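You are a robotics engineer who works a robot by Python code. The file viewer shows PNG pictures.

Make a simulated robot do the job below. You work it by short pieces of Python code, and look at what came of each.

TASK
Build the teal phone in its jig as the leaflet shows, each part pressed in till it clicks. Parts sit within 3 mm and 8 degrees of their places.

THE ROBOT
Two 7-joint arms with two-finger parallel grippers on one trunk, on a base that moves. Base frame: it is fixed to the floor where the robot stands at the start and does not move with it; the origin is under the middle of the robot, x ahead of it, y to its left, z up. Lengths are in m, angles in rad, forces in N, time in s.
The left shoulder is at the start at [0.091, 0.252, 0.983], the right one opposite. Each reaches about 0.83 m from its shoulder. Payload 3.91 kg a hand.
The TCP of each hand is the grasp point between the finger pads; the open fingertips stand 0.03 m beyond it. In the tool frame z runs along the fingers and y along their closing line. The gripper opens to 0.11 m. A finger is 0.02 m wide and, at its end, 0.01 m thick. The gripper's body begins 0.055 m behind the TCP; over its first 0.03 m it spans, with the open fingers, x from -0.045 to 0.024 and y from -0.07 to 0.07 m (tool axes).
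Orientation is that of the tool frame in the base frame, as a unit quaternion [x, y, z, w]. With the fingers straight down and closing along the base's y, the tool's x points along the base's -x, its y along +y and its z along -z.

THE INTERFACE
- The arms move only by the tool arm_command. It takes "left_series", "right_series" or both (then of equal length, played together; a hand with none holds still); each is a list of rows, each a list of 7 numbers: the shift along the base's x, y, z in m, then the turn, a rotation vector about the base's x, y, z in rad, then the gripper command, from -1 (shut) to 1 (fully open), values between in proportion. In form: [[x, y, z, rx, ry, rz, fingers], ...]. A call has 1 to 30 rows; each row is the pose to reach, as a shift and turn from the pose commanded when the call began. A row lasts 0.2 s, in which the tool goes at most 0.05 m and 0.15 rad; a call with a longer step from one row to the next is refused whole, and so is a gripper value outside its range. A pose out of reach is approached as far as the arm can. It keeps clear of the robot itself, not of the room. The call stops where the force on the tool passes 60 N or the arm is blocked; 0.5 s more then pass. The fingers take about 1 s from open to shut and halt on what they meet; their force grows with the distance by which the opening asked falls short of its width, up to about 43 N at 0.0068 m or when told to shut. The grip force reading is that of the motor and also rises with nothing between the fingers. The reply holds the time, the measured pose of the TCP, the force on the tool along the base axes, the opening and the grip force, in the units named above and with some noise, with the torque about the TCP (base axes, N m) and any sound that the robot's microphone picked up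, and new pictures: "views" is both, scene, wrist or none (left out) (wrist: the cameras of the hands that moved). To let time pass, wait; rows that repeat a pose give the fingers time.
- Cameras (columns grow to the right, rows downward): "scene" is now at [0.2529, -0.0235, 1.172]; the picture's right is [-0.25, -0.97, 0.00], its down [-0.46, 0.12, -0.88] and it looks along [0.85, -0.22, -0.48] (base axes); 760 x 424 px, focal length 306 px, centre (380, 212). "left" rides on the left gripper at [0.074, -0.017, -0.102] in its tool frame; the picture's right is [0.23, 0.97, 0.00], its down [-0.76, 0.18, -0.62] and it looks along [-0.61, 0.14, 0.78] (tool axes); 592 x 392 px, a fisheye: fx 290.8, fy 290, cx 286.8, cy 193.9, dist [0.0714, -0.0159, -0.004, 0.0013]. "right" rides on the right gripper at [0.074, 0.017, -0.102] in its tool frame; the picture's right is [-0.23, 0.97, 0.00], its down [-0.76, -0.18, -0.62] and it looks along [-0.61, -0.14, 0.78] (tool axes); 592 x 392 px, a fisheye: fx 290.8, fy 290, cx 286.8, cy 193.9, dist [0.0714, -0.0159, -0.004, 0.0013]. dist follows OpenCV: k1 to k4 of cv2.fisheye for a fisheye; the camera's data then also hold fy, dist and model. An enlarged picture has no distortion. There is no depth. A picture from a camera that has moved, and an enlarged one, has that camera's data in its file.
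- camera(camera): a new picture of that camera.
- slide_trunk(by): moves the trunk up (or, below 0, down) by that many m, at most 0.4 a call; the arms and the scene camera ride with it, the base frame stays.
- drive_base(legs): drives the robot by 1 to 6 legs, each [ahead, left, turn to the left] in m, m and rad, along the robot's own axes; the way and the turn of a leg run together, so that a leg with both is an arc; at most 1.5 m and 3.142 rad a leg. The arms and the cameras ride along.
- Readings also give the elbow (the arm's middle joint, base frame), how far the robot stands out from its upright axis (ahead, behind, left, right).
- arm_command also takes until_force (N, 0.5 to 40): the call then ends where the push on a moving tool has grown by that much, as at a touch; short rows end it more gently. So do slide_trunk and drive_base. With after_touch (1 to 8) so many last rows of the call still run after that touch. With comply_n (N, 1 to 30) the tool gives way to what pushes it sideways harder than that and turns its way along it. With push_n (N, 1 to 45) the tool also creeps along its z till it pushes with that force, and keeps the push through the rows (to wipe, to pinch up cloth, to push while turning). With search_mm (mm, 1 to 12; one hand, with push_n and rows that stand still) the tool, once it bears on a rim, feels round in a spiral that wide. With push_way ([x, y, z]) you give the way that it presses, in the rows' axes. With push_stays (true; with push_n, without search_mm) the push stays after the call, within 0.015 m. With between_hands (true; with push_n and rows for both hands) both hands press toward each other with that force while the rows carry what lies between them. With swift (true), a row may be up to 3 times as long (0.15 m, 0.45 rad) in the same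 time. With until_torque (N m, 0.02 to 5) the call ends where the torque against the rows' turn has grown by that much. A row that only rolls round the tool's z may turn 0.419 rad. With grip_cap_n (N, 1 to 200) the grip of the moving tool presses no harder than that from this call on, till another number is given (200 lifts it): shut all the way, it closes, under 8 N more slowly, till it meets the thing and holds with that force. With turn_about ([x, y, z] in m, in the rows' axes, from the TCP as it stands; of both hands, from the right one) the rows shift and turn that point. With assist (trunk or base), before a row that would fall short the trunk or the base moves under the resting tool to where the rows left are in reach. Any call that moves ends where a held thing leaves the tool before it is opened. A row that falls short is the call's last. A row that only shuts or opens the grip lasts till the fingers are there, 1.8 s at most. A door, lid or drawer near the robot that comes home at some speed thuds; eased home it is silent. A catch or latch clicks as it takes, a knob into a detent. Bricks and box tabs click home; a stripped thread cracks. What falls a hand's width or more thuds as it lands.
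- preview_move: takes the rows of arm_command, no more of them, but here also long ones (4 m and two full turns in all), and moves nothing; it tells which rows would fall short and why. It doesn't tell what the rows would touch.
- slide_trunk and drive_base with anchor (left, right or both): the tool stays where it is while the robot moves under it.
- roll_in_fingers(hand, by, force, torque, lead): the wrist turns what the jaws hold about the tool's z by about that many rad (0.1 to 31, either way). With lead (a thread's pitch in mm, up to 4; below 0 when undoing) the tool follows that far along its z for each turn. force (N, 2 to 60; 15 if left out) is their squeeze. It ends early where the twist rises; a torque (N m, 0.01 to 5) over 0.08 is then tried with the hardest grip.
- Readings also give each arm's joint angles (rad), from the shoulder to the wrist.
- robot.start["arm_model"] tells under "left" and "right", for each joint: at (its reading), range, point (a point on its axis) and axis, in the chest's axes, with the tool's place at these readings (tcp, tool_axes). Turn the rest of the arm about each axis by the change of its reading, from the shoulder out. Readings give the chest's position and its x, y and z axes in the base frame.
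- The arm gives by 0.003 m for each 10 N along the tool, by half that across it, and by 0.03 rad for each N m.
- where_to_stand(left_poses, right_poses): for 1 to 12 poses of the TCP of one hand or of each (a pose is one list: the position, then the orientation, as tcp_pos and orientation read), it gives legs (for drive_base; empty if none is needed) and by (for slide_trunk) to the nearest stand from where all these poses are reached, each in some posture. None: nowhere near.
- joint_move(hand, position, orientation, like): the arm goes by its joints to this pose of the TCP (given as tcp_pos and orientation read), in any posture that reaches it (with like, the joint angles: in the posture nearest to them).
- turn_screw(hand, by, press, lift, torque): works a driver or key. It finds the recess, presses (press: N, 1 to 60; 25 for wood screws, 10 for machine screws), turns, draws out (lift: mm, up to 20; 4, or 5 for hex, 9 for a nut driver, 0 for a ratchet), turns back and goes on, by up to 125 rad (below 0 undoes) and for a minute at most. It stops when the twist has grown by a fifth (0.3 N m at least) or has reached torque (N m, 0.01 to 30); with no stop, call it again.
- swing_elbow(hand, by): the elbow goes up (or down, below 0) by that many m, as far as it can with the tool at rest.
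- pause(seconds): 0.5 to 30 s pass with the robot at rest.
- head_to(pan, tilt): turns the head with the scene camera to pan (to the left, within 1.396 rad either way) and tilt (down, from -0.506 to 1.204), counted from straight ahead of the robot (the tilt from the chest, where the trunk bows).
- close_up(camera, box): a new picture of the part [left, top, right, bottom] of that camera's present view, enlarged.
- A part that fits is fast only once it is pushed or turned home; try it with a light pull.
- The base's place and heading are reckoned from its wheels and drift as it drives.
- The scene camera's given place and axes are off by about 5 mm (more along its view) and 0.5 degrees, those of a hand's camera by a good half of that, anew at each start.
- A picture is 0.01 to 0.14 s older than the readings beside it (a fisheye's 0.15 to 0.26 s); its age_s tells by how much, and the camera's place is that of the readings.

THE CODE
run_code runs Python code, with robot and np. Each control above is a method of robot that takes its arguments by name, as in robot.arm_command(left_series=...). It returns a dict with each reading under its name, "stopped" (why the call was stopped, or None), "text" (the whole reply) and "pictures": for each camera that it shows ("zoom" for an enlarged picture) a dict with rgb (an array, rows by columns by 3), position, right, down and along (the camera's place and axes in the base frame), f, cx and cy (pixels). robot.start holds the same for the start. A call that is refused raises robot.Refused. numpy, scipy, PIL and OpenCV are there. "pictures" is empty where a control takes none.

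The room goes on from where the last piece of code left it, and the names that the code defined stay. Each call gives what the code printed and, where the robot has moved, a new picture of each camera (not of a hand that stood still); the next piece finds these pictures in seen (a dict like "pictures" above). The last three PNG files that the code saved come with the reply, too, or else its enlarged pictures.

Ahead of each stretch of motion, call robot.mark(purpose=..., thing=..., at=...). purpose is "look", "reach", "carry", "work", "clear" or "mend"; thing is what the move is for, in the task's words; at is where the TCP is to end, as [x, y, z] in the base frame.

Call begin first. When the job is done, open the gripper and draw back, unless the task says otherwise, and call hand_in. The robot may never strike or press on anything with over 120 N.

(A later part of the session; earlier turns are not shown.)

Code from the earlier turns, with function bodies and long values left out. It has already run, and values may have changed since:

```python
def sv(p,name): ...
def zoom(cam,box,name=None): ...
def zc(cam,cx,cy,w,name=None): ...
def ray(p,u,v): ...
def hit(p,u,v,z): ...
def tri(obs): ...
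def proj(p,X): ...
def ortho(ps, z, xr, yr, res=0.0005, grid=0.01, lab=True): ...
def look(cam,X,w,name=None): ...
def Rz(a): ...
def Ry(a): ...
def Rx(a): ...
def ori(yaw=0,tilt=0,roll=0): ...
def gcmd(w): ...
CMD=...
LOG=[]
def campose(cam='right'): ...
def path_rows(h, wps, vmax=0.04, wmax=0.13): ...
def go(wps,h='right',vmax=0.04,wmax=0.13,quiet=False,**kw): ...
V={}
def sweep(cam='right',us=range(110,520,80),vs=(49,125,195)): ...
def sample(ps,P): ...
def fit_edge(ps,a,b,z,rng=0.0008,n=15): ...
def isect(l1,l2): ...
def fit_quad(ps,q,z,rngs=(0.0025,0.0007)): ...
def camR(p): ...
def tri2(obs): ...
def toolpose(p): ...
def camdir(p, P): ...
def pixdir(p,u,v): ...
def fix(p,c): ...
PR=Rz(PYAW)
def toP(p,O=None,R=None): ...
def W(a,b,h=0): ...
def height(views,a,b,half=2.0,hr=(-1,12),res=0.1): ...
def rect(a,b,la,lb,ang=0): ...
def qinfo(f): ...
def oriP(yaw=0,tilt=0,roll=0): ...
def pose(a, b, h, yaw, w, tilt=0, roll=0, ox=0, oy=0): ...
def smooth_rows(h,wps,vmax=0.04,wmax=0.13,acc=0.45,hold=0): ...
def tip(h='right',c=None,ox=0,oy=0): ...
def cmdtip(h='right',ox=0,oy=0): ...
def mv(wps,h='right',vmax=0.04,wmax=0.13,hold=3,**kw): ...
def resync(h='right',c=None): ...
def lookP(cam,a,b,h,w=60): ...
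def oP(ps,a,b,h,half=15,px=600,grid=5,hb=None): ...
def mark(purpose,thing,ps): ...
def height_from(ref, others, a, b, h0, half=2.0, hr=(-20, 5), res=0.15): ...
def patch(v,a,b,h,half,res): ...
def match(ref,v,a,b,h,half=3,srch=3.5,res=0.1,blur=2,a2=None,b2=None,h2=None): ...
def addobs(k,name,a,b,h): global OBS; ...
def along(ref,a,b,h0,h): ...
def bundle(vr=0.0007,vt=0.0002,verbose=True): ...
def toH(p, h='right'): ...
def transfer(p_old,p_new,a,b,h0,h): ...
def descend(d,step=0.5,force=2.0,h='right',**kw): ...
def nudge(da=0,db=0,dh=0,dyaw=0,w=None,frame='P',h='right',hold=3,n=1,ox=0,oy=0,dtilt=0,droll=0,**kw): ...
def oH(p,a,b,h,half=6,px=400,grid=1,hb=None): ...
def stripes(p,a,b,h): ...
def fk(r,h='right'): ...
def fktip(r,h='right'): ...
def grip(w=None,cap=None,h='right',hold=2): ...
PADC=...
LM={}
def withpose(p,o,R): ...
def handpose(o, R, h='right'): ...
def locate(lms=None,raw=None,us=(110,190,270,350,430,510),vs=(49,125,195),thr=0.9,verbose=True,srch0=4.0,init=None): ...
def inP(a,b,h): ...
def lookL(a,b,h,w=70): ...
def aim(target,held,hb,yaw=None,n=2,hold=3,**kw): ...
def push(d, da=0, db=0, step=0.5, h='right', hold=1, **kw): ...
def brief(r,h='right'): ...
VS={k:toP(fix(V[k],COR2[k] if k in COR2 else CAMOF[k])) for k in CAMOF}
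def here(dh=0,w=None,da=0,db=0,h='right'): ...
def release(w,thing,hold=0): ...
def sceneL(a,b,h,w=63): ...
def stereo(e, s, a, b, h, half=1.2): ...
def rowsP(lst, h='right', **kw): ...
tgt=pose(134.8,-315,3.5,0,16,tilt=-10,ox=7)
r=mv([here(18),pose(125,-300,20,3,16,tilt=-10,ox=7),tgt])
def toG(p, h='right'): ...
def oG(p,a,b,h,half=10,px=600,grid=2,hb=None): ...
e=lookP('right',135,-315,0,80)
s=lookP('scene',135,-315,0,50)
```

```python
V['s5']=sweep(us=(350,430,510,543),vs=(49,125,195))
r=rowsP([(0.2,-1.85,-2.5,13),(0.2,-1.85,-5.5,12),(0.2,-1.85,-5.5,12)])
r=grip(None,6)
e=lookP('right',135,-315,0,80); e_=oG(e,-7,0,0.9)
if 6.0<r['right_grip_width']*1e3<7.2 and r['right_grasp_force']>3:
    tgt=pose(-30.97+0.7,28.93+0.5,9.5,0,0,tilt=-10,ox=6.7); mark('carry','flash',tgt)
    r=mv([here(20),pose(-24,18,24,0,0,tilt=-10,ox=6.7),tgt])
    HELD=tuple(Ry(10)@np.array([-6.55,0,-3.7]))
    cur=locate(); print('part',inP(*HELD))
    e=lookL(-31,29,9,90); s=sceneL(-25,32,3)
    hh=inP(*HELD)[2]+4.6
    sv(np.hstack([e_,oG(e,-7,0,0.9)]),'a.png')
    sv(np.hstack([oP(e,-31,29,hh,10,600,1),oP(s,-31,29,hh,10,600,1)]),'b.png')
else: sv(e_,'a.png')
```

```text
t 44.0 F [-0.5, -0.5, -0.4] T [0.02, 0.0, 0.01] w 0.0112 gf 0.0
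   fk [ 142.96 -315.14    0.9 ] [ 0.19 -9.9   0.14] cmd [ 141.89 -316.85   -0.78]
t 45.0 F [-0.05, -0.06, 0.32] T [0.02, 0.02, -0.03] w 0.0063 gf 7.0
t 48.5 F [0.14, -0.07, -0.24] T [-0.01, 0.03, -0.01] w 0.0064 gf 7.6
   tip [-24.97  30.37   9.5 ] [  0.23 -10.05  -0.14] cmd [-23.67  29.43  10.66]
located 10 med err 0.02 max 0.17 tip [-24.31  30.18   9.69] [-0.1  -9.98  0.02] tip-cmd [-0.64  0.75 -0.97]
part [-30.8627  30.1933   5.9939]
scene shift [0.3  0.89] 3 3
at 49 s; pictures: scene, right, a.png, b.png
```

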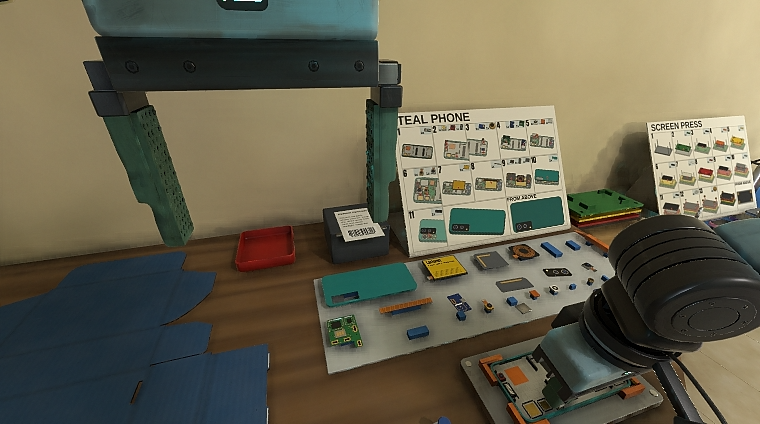

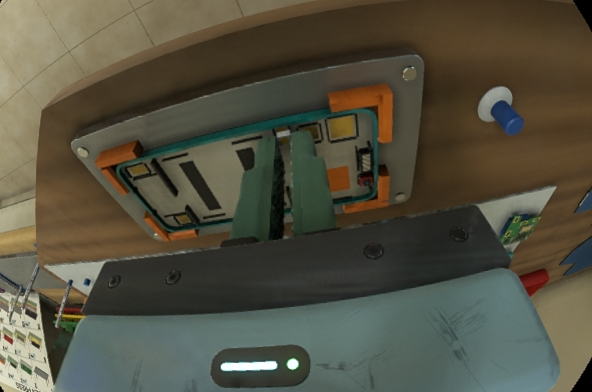

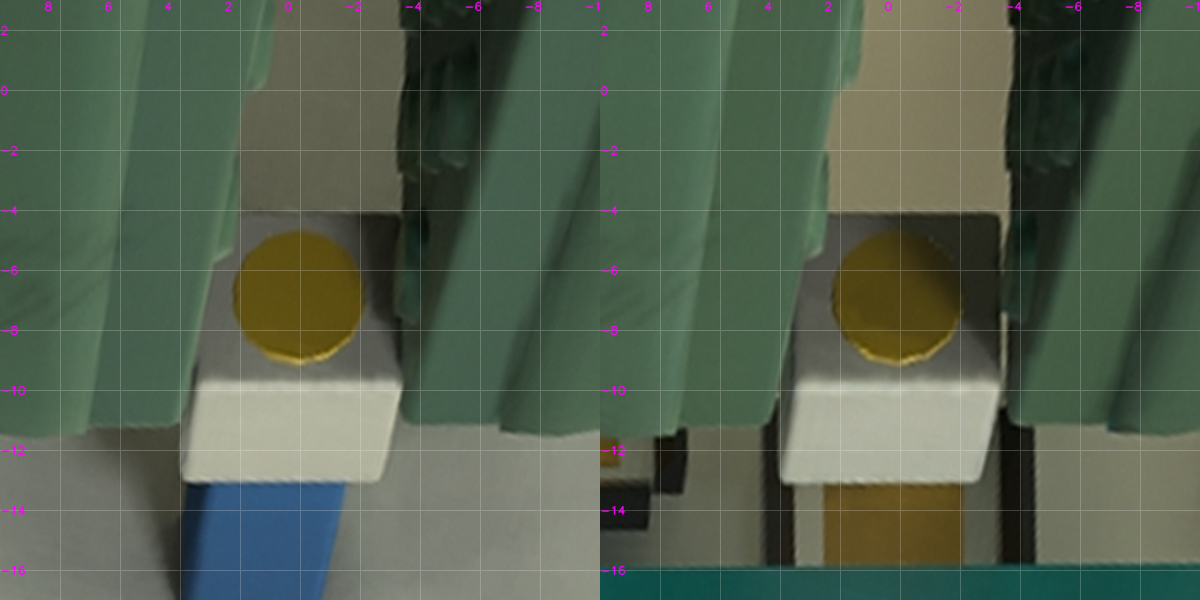

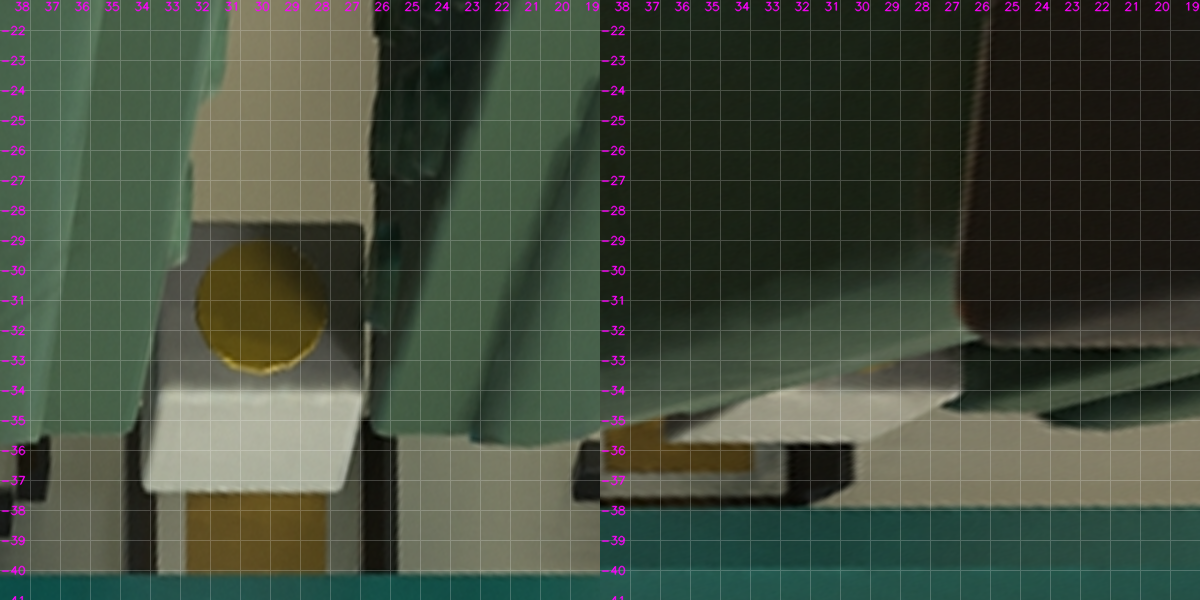

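```python
HELD=tuple(Ry(10)@np.array([-6.85,0.1,-3.7]))
def seat(target,held,h_seat=0,h_mouth=2.2,yaw=None,tol=0.35,extra=1.6,lms=None,do_push=True):
    aim(target,held,h_seat+h_mouth,yaw)
    for i in range(3):
        locate(lms); p=inP(*held); print('part',p.round(2)); d=np.array(target[:2])-p[:2]
        if np.abs(d).max()<tol*2: break
        aim(target,held,h_seat+h_mouth-0.2,n=1)
    if not do_push: return
    if np.abs(d).max()>=tol*2: print('NOT ALIGNED'); return
    D=p[2]-h_seat+extra; n=int(np.ceil(D/0.6))
    r=rowsP([(d[0],d[1],-0.1,None)]+[(d[0],d[1],-D*(i+1)/n,None) for i in range(n)]+[(d[0],d[1],-D,None)]*3)
    locate(lms); print('part',inP(*held).round(2)); return r
mark('work','flash',pose(-30.97,28.93,2.5,0,0,tilt=-10,ox=7))
r=seat(PADC['flash'],HELD)
e=lookL(-31,29,4,90); s=sceneL(-25,32,3)
sv(np.hstack([oP(e,-31,29,4.6,10,600,1),oP(s,-31,29,4.6,10,600,1)]),'a.png')
V5=toP(fix(V['s5'],'right'))
sv(ortho(V5,-0.009,(0.105,0.20),(-0.29,-0.11),res=0.00014,grid=0.01),'b.png'); print(V5[0]['position'])
```

```text
step [ 0.19 -1.36 -3.79] 0
t 49.6 F [-0.16, 0.05, -0.16] T [0.03, -0.03, -0.02] w 0.0064 gf 7.6
   tip [-23.64  28.66   6.01] [  0.19 -10.06  -0.08] cmd [-23.48  28.07   6.87]
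located 10 med err 0.04 max 0.18 tip [-23.8   28.59   6.4 ] [-0.11 -9.97 -0.01] tip-cmd [-0.32  0.52 -0.47]
part [-30.65  28.71   2.7 ]
t 52.1 F [-0.25, 0.66, 4.75] T [0.0, 0.0, 0.01] w 0.0064 gf 7.7
   > heard: snap
   fk [-23.75  29.84   4.55] [  0.27 -10.15  -0.16] cmd [-23.8   28.29   2.57]
located 10 med err 0.037 max 0.21 tip [-24.1   28.87   3.86] [-0.15 -9.98 -0.  ] tip-cmd [-0.3   0.58  1.29]
part [-30.95  28.99   0.17]
scene shift [0.36 0.85] 1 1
[ 0.0449 -0.2976  0.1256]
at 52 s; pictures: scene, right, a.png, b.png
```

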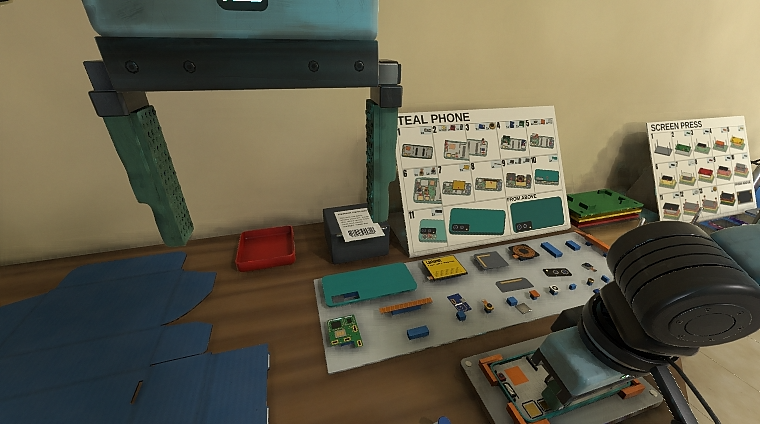

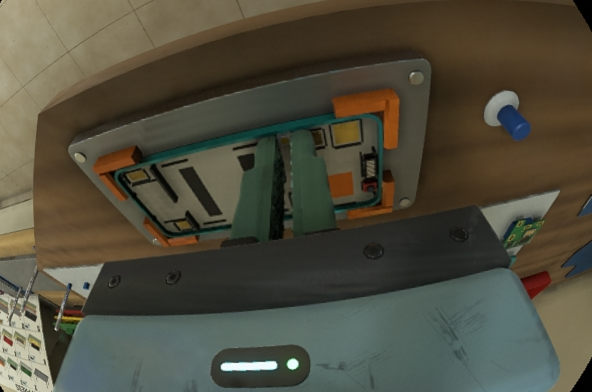

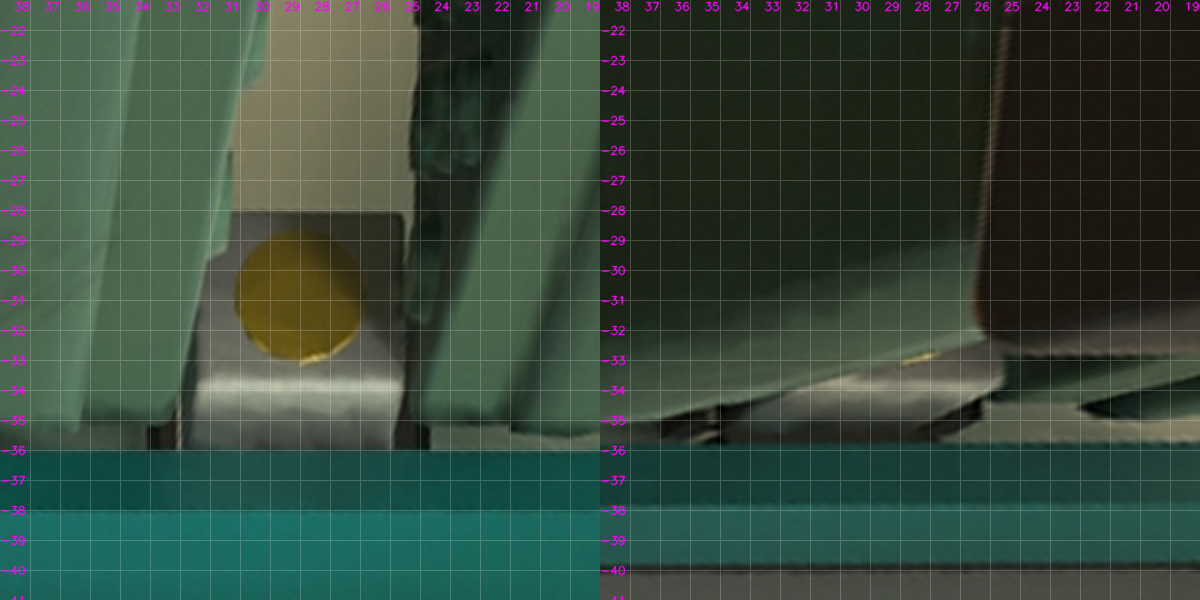

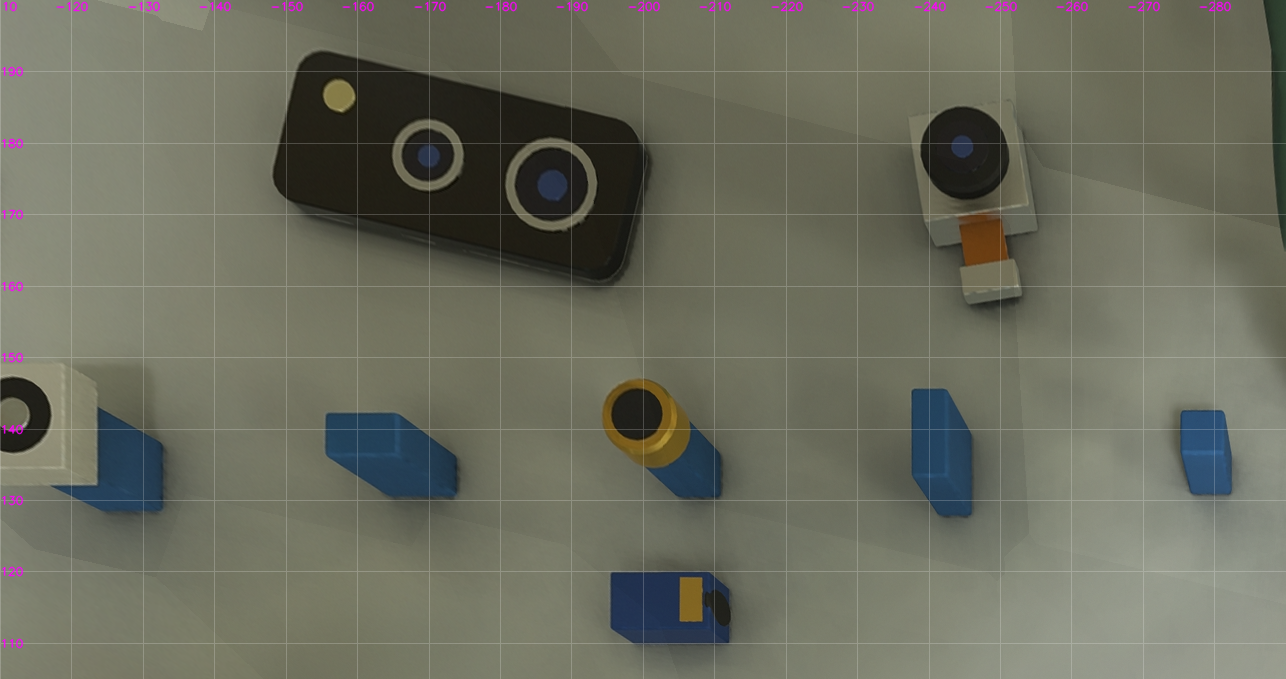

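```python
def survey(name='a.png'):
    t=[zc('scene',cx,cy,150) for cx,cy in ((360,290),(360,340),(470,270),(470,320),(575,255),(575,300),(650,270))]
    t=toP(fix(t,'scene')); sv(ortho(t,-0.009,(0.08,0.30),(-0.35,0.3),res=0.00045,grid=0.05),name); return t
T1=survey()
sv(ortho(VS['S0'],-0.009,(0.08,0.30),(-0.35,0.3),res=0.00045,grid=0.05),'b.png')
```

```text
at 52 s; pictures: a.png, b.png
```

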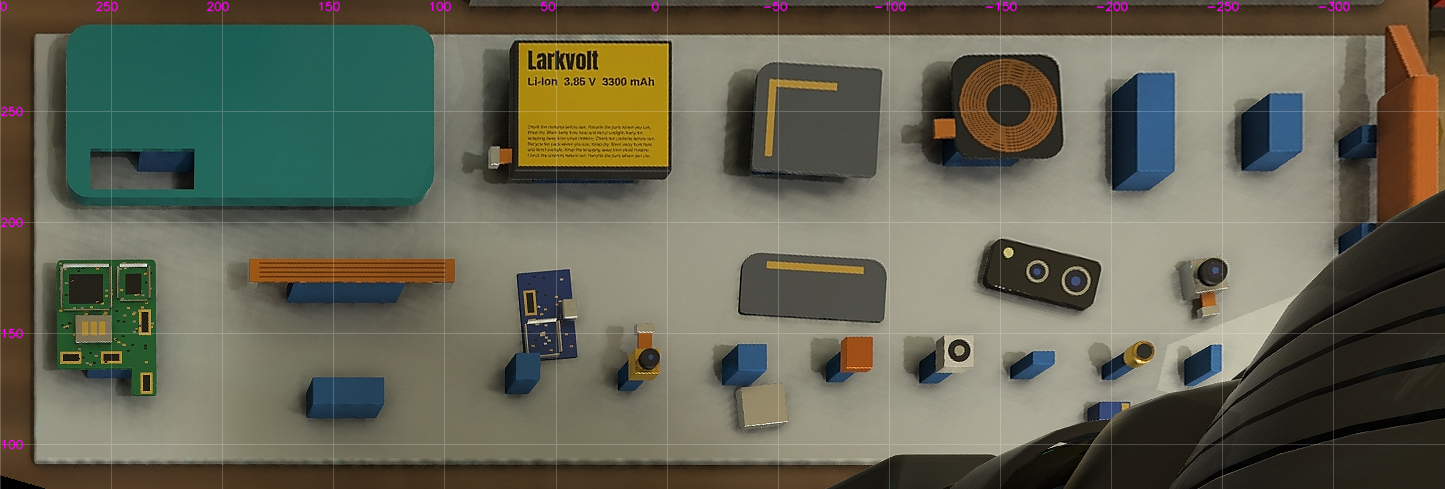

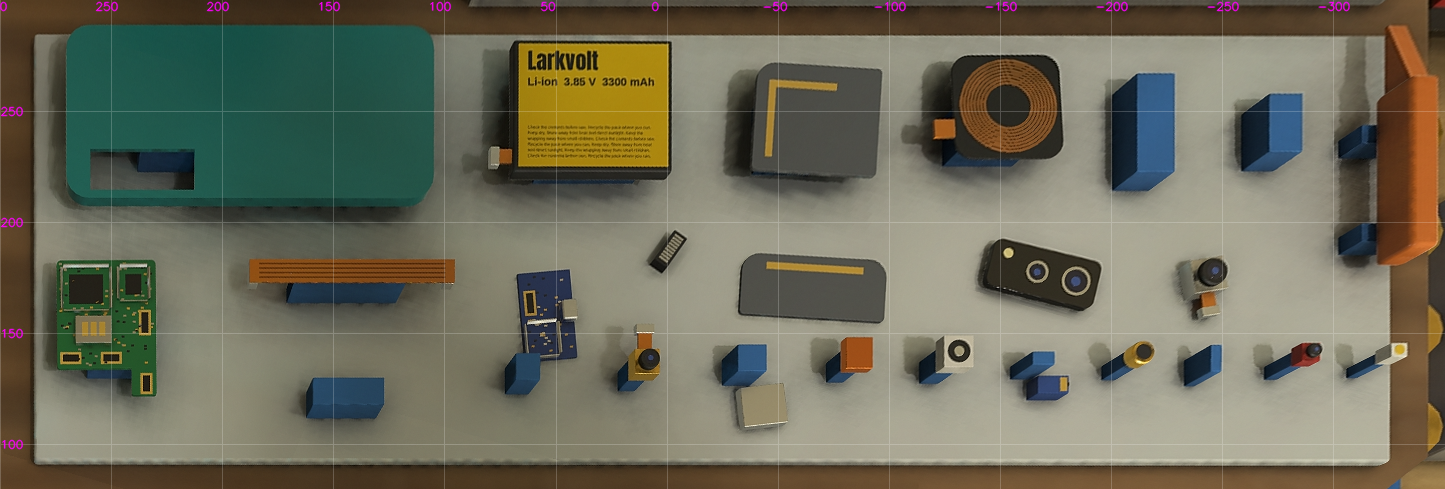

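```python
for i in range(4): LM.pop('flash%d'%i)
release(11,'flash')
tgt=pose(115,-203.3,-6,0,21,ox=2); mark('reach','headphone jack',tgt)
r=mv([here(18),pose(110,-197,16,0,21,ox=2),tgt])
e=lookP('right',115,-203,-9,80); s=lookP('scene',115,-203,-9,50)
sv(np.hstack([oG(e,-2,0,-3,14),oP(s,116,-206,-9,18,600,2)]),'a.png'); print(toG(e)['position'],fktip(r))
```

```text
t 53.1 F [-0.18, -0.08, 0.17] T [-0.02, -0.02, 0.02] w 0.0105 gf 0.1
t 56.0 F [-0.01, -0.28, 0.02] T [0.01, -0.02, 0.02] w 0.0195 gf 0.0
   tip [ 117.6  -202.14   -4.92] [ 0.07 -0.17  0.13] cmd [ 117.  -203.3   -6. ]
[-0.0762  0.0169  0.1351] (array([ 117.98, -201.93,   -4.71]), array([-0.04, -0.29,  0.03]))
at 56 s; pictures: scene, right, a.png
```

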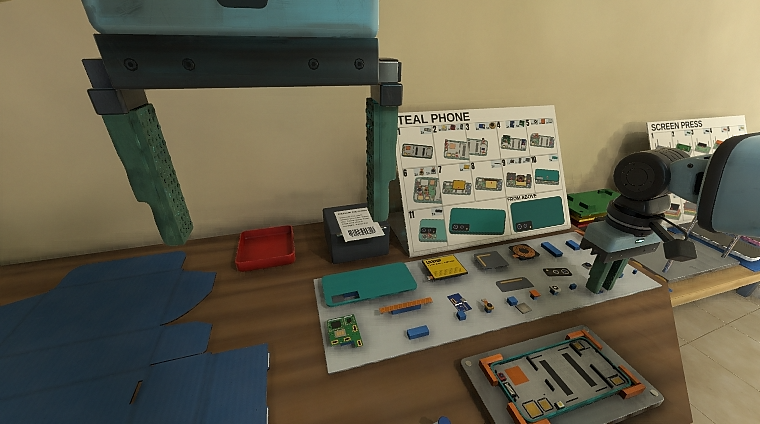

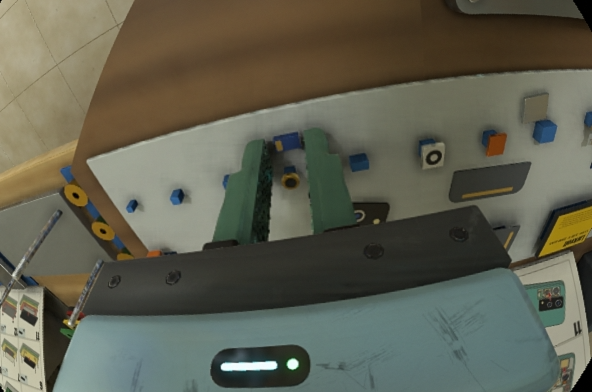

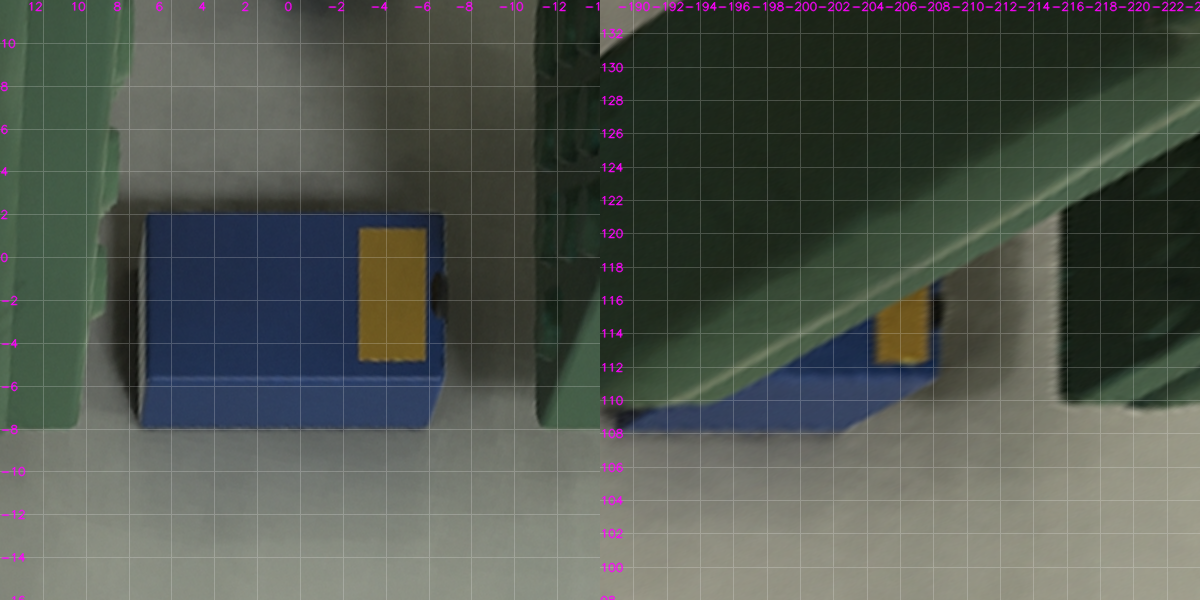

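```python
r=rowsP([(0,0.4,-2,None),(0,0.4,-3.8,None),(0,0.4,-3.8,None)])
r=grip(None,5)
e=lookP('right',115,-203,-9,80); e_=oG(e,-2,0,1.4)
if 13.0<r['right_grip_width']*1e3<14.3 and r['right_grasp_force']>3:
    tgt=pose(-26.6+0.4,-67.03-0.5,10,0,0,ox=2.1); mark('carry','headphone jack',tgt)
    r=mv([here(25),pose(-20,-73,22,0,0,ox=2.1),tgt])
    HELD=(-2.1,0,-3.2)
    cur=locate(); print('part',inP(*HELD))
    e=lookL(-26,-67,9,90); s=sceneL(-30,-55,3,90)
    hh=inP(*HELD)[2]+4.6
    sv(np.hstack([e_,oG(e,-2,0,1.4)]),'a.png')
    sv(np.hstack([oP(e,-26.6,-67,hh,12,600,1),oP(s,-26.6,-67,hh,12,600,1)]),'b.png')
else: sv(e_,'a.png')
```

```text
t 56.8 F [-0.2, -0.2, -0.3] T [0.0, 0.01, 0.04] w 0.0195 gf 0.0
   fk [ 117.4  -201.37   -9.75] [ 0.03 -0.14  0.09] cmd [ 117.  -202.9   -9.8]
t 58.0 F [-0.11, 0.14, 0.08] T [0.0, 0.0, -0.02] w 0.0135 gf 4.6
t 60.3 F [0.02, 0.37, -0.22] T [-0.04, 0.04, 0.05] w 0.0135 gf 5.3
   tip [-25.67 -67.84   9.38] [-0.03  0.08  0.05] cmd [-24.1  -67.53  10.  ]
located 12 med err 0.03 max 0.07 tip [-25.83 -66.82   9.47] [-0.26 -0.    0.14] tip-cmd [-1.73  0.71 -0.53]
part [-27.9278 -66.8016   6.2723]
scene shift [0.75 0.76] 6 7
at 60 s; pictures: scene, right, a.png, b.png
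```

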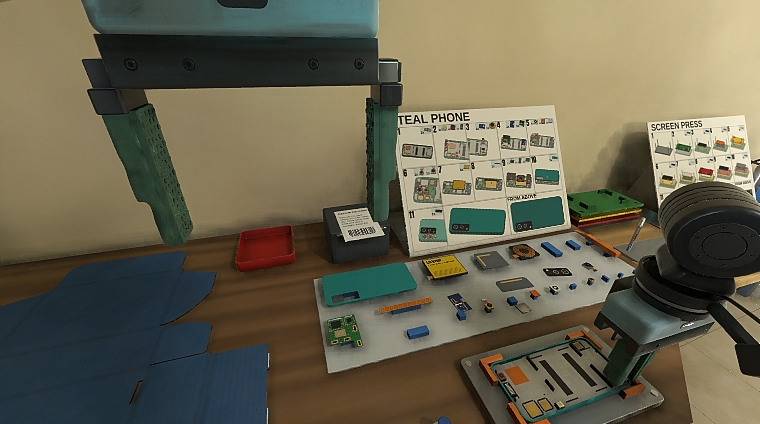

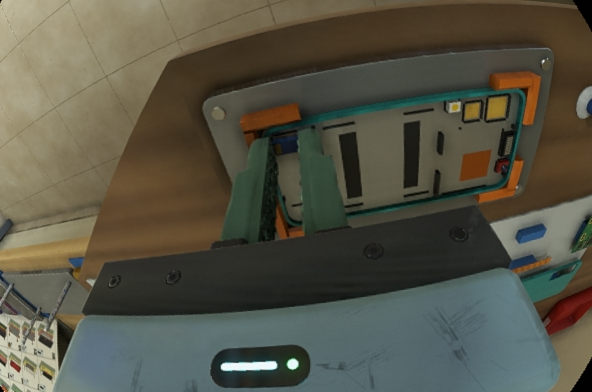

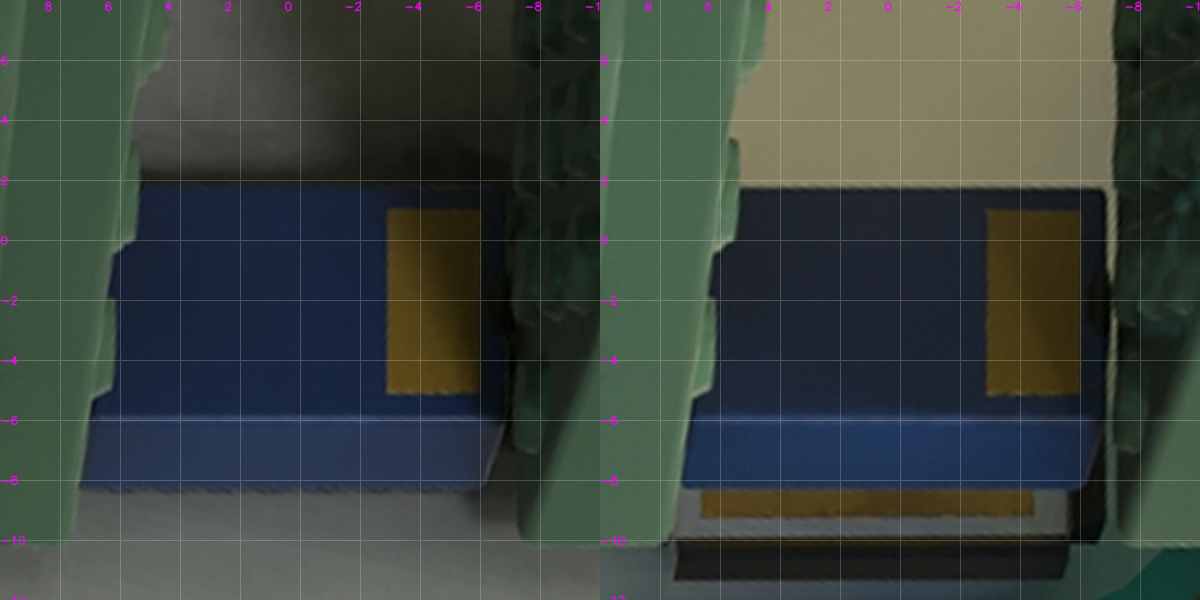

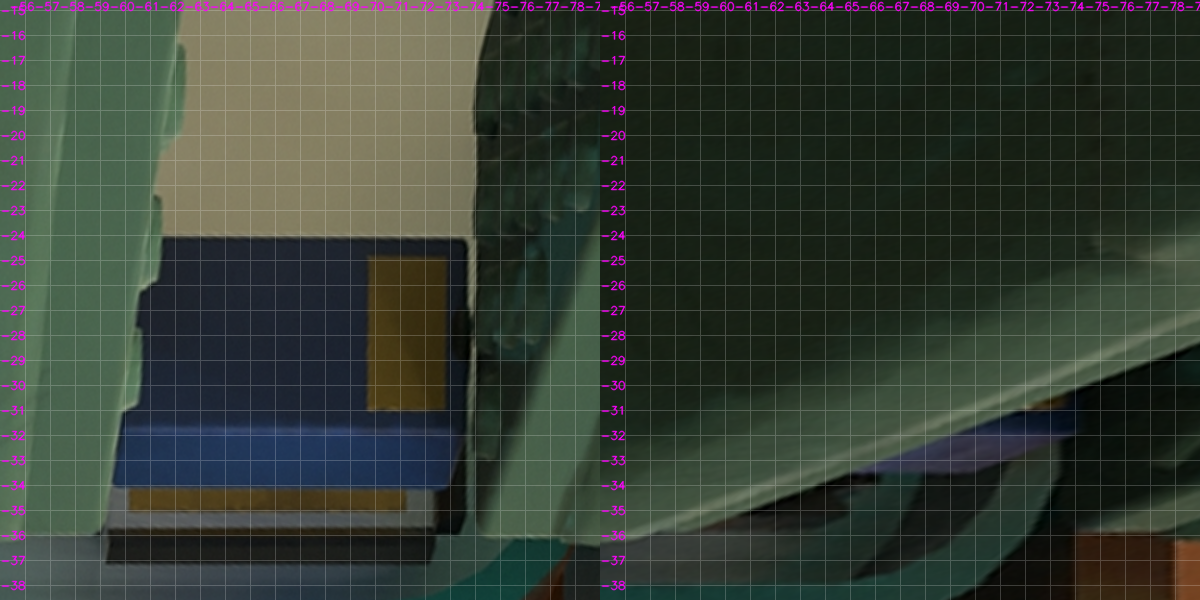

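```python
HELD=(-2.25,0.05,-3.0)
def align(target,held,hb,yaw=None,tol=0.2,lms=None,tries=4):
    aim(target,held,hb,yaw)
    for i in range(tries):
        locate(lms); p=inP(*held); print('part',p.round(2)); d=np.array(target[:2])-p[:2]
        if np.abs(d).max()<tol and abs(p[2]-hb)<0.5: return True
        if i<tries-1: aim(target,held,hb,n=1)
    return False
if align(PADC['jack'],HELD,3.4,yaw=0):
    grip(17.5,hold=3)
    e=lookL(-26,-67,5,90); s=sceneL(-30,-55,3,90)
    sv(np.hstack([oP(e,-26.6,-67,6,12,600,2),oP(s,-26.6,-67,6,12,600,2)]),'b.png')
```

```text
step [ 1.48 -0.28 -3.07] 0.26
t 61.4 F [0.02, 0.09, -0.02] T [0.0, -0.01, -0.01] w 0.0135 gf 4.5
   tip [-23.53 -68.74   6.74] [-0.07  0.17  0.12] cmd [-22.62 -67.8    6.93]
located 12 med err 0.025 max 0.07 tip [-23.45 -67.78   6.38] [-0.26  0.05  0.18] tip-cmd [-0.83  0.02 -0.55]
part [-25.71 -67.71   3.39]
step [-0.89  0.68  0.01] 0
t 62.3 F [0.14, -0.02, 0.29] T [0.02, 0.05, 0.04] w 0.0135 gf 4.6
   tip [-24.74 -66.71   5.97] [0.08 0.23 0.12] cmd [-23.52 -67.12   6.94]
located 12 med err 0.032 max 0.07 tip [-24.49 -67.43   6.38] [-0.25  0.04  0.2 ] tip-cmd [-0.97 -0.31 -0.56]
part [-26.74 -67.36   3.38]
step [0.14 0.33 0.02] 0
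t 63.2 F [-0.02, -0.07, 0.12] T [-0.03, -0.01, -0.03] w 0.0135 gf 4.6
   tip [-24.04 -67.34   7.02] [ 0.08  0.22 -0.06] cmd [-23.38 -66.78   6.96]
located 12 med err 0.031 max 0.06 tip [-24.17 -66.43   6.42] [-0.24  0.05  0.17] tip-cmd [-0.79  0.35 -0.54]
part [-26.43 -66.36   3.42]
step [-0.17 -0.67 -0.02] 0
t 64.1 F [0.26, 0.05, -0.03] T [-0.01, 0.01, -0.01] w 0.0135 gf 4.7
   tip [-23.32 -66.48   6.69] [0.07 0.14 0.11] cmd [-23.55 -67.45   6.93]
located 12 med err 0.031 max 0.06 tip [-24.49 -67.46   6.34] [-0.26  0.04  0.21] tip-cmd [-0.94 -0.01 -0.59]
part [-26.74 -67.39   3.34]
at 64 s; pictures: scene, right, 557_zoom.png, 558_zoom.png, 559_zoom.png
```

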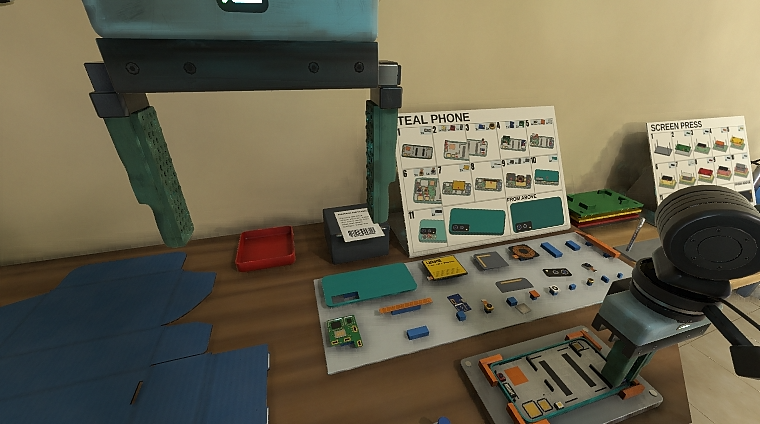

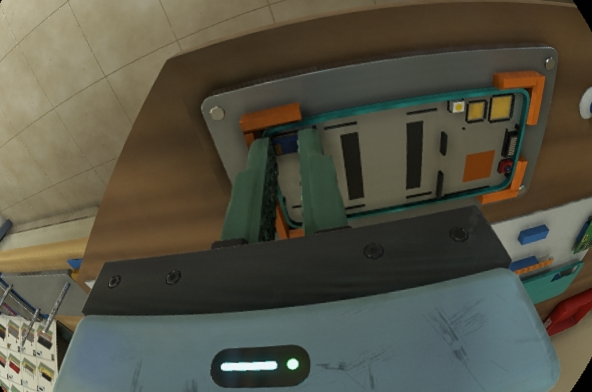

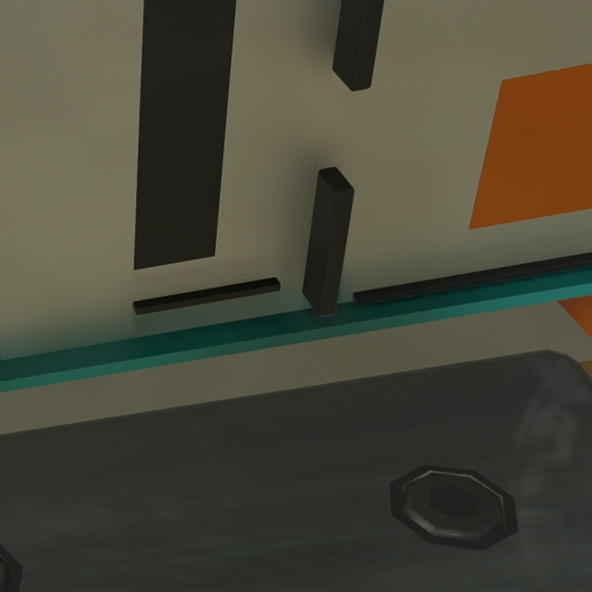

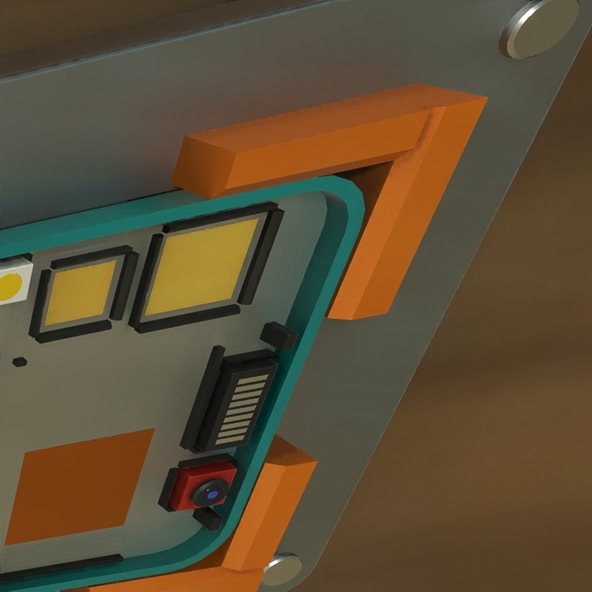

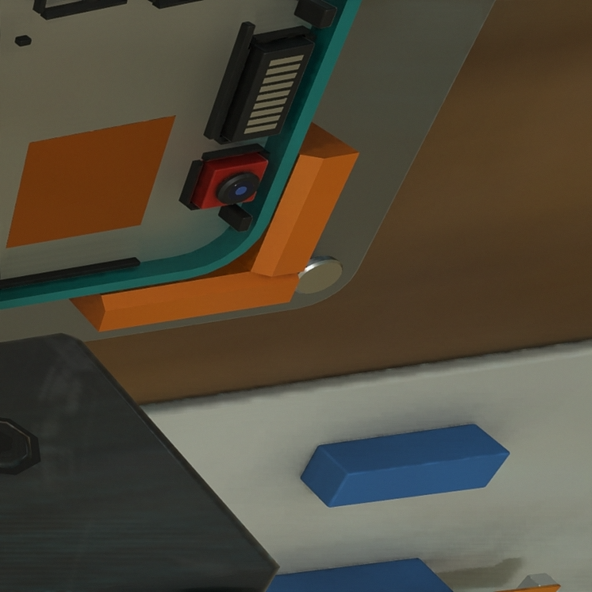

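```python
grip(17.5,hold=3)
e=lookL(-26,-67,5,90); s=sceneL(-30,-55,3,90)
sv(np.hstack([oP(e,-26.6,-67,6,12,600,2),oP(s,-26.6,-67,6,12,600,2)]),'b.png')
```

```text
t 65.1 F [-0.1, 0.11, 0.05] T [-0.02, -0.01, 0.03] w 0.0175 gf 0.1
scene shift [0.69 0.84] 3 6
at 65 s; pictures: scene, right, b.png
```

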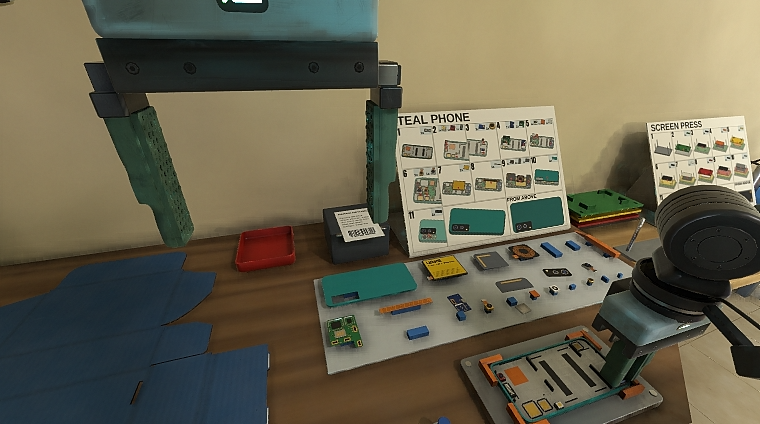

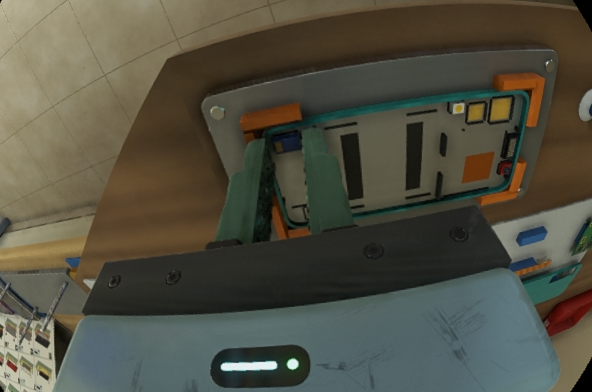

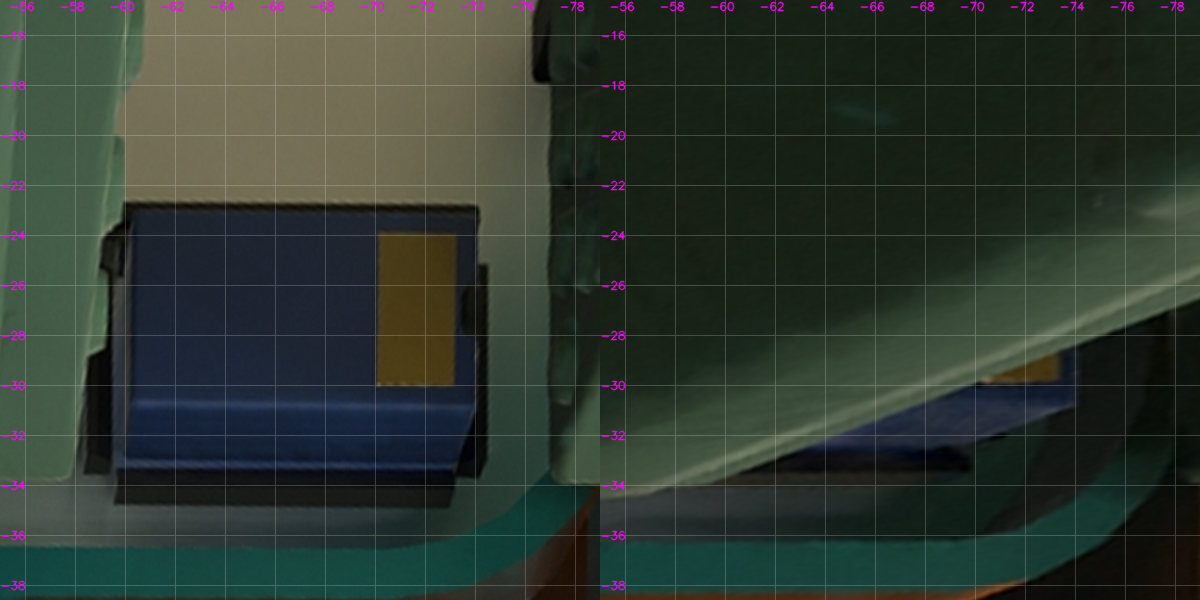

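```python
mark('work','headphone jack',pose(-24.5,-67,4.6,0,0))
def shut_press(da,db,up,down,step=0.7):
    n=int(np.ceil((up+down)/step))
    return rowsP([(da,db,up,None),(da,db,up,0),(da,db,up,0)]+[(da,db,up-(up+down)*(i+1)/n,0) for i in range(n)]+[(da,db,-down,0)]*3)
r=shut_press(0,1.3,1.5,3.5)
cur=locate(); sv(np.zeros((8,8,3),np.uint8),'a.png')
```

```text
t 68.6 F [-0.46, -0.61, 2.99] T [0.01, 0.02, 0.0] w 0.0 gf 0.0
   > heard: snap
   fk [-23.01 -65.96   5.52] [0.49 0.03 0.09] cmd [-23.55 -66.15   3.43]
located 12 med err 0.032 max 0.07 tip [-23.77 -65.68   4.43] [0.26 0.06 0.14] tip-cmd [-0.22  0.47  1.  ]
at 69 s; pictures: scene, right, a.png
```

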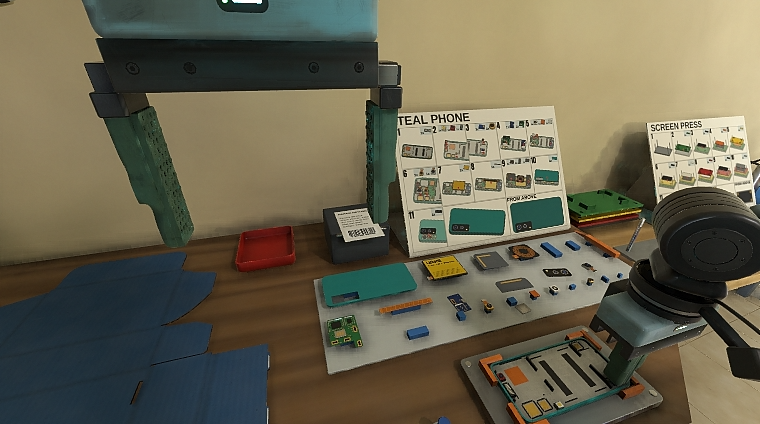

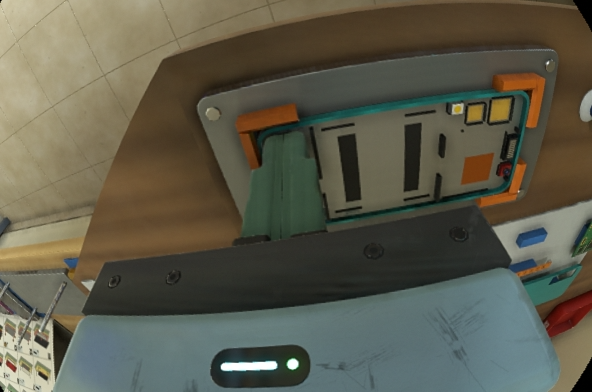

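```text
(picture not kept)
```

```python
for i in range(4): LM.pop('jack%d'%i)
tgt=pose(135,-205.5,2,0,17,ox=-4); mark('reach','vibration motor',tgt)
r=mv([here(16),pose(128,-199,18,0,17,ox=-4),tgt])
e=lookP('right',135,-205,-1,80); s=lookP('scene',135,-205,-1,50)
sv(np.hstack([oG(e,2,0,-3,14),oP(s,133,-208,-1,18,600,2)]),'a.png'); print(toG(e)['position'],fktip(r))
```

```text
t 71.1 F [0.22, 0.33, -0.34] T [0.01, -0.01, 0.01] w 0.0168 gf 0.0
   tip [ 130.33 -204.77    2.25] [ 0.07  0.09 -0.21] cmd [ 131.  -205.5    2. ]
[-0.0756  0.0177  0.1354] (array([ 130.39, -205.44,    2.83]), array([ 0.11, -0.  , -0.14]))
at 71 s; pictures: scene, right, a.png
```

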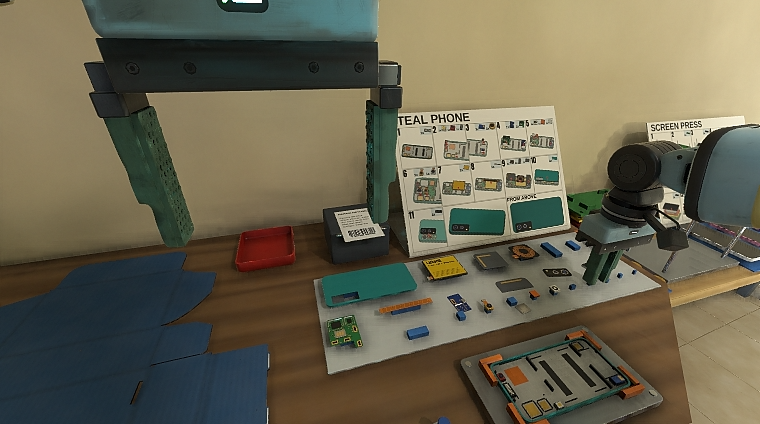

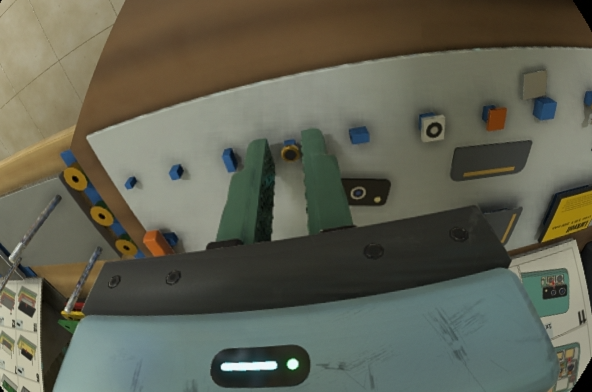

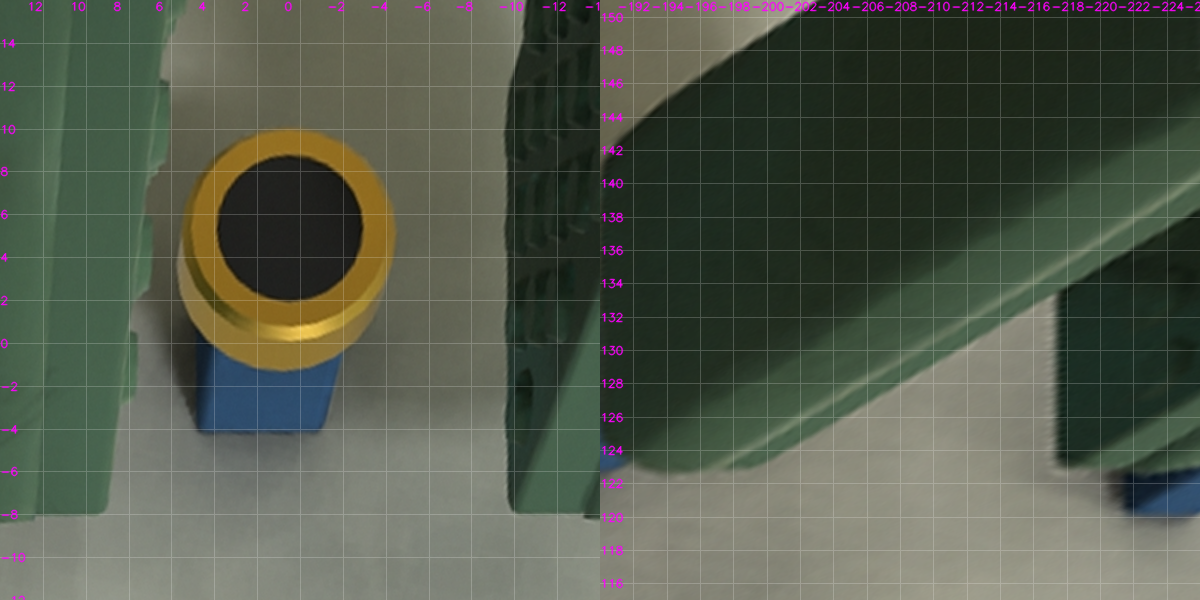

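```python
V['s6']=sweep(us=(350,430,510,543),vs=(49,125,195))
r=rowsP([(1.2,0.5,-2.2,None),(1.2,0.5,-4.5,14),(1.2,0.5,-4.5,14)])
r=grip(None,5)
e=lookP('right',135,-205,-1,80); e_=oG(e,3,0,1.8)
if 9.0<r['right_grip_width']*1e3<10.3 and r['right_grasp_force']>3:
    tgt=pose(28.34+1.0,-62-0.3,9,0.2,0,ox=-4); mark('carry','vibration motor',tgt)
    r=mv([here(20),pose(34,-69,20,0,0,ox=-4),tgt])
    HELD=(4,0,-1.3)
    cur=locate(); print('part',inP(*HELD))
    e=lookL(28,-62,9,90); s=sceneL(15,-55,3,90)
    hh=inP(*HELD)[2]+3.1
    sv(np.hstack([e_,oH(e,3,0,1.8,10,600,2)]),'a.png')
    sv(np.hstack([oP(e,28,-62,hh,12,600,2),oP(s,28,-62,hh,12,600,2)]),'b.png')
else: sv(e_,'a.png')
```

```text
t 71.9 F [0.7, 0.8, 0.6] T [0.01, -0.01, 0.0] w 0.0138 gf 0.0
   fk [ 131.77 -205.18   -1.58] [ 0.02  0.05 -0.17] cmd [ 132.2 -205.    -2.5]
t 73.0 F [-0.26, 0.03, -0.08] T [-0.04, 0.01, 0.02] w 0.0089 gf 21.9
at 73 s; pictures: scene, right, a.png
```

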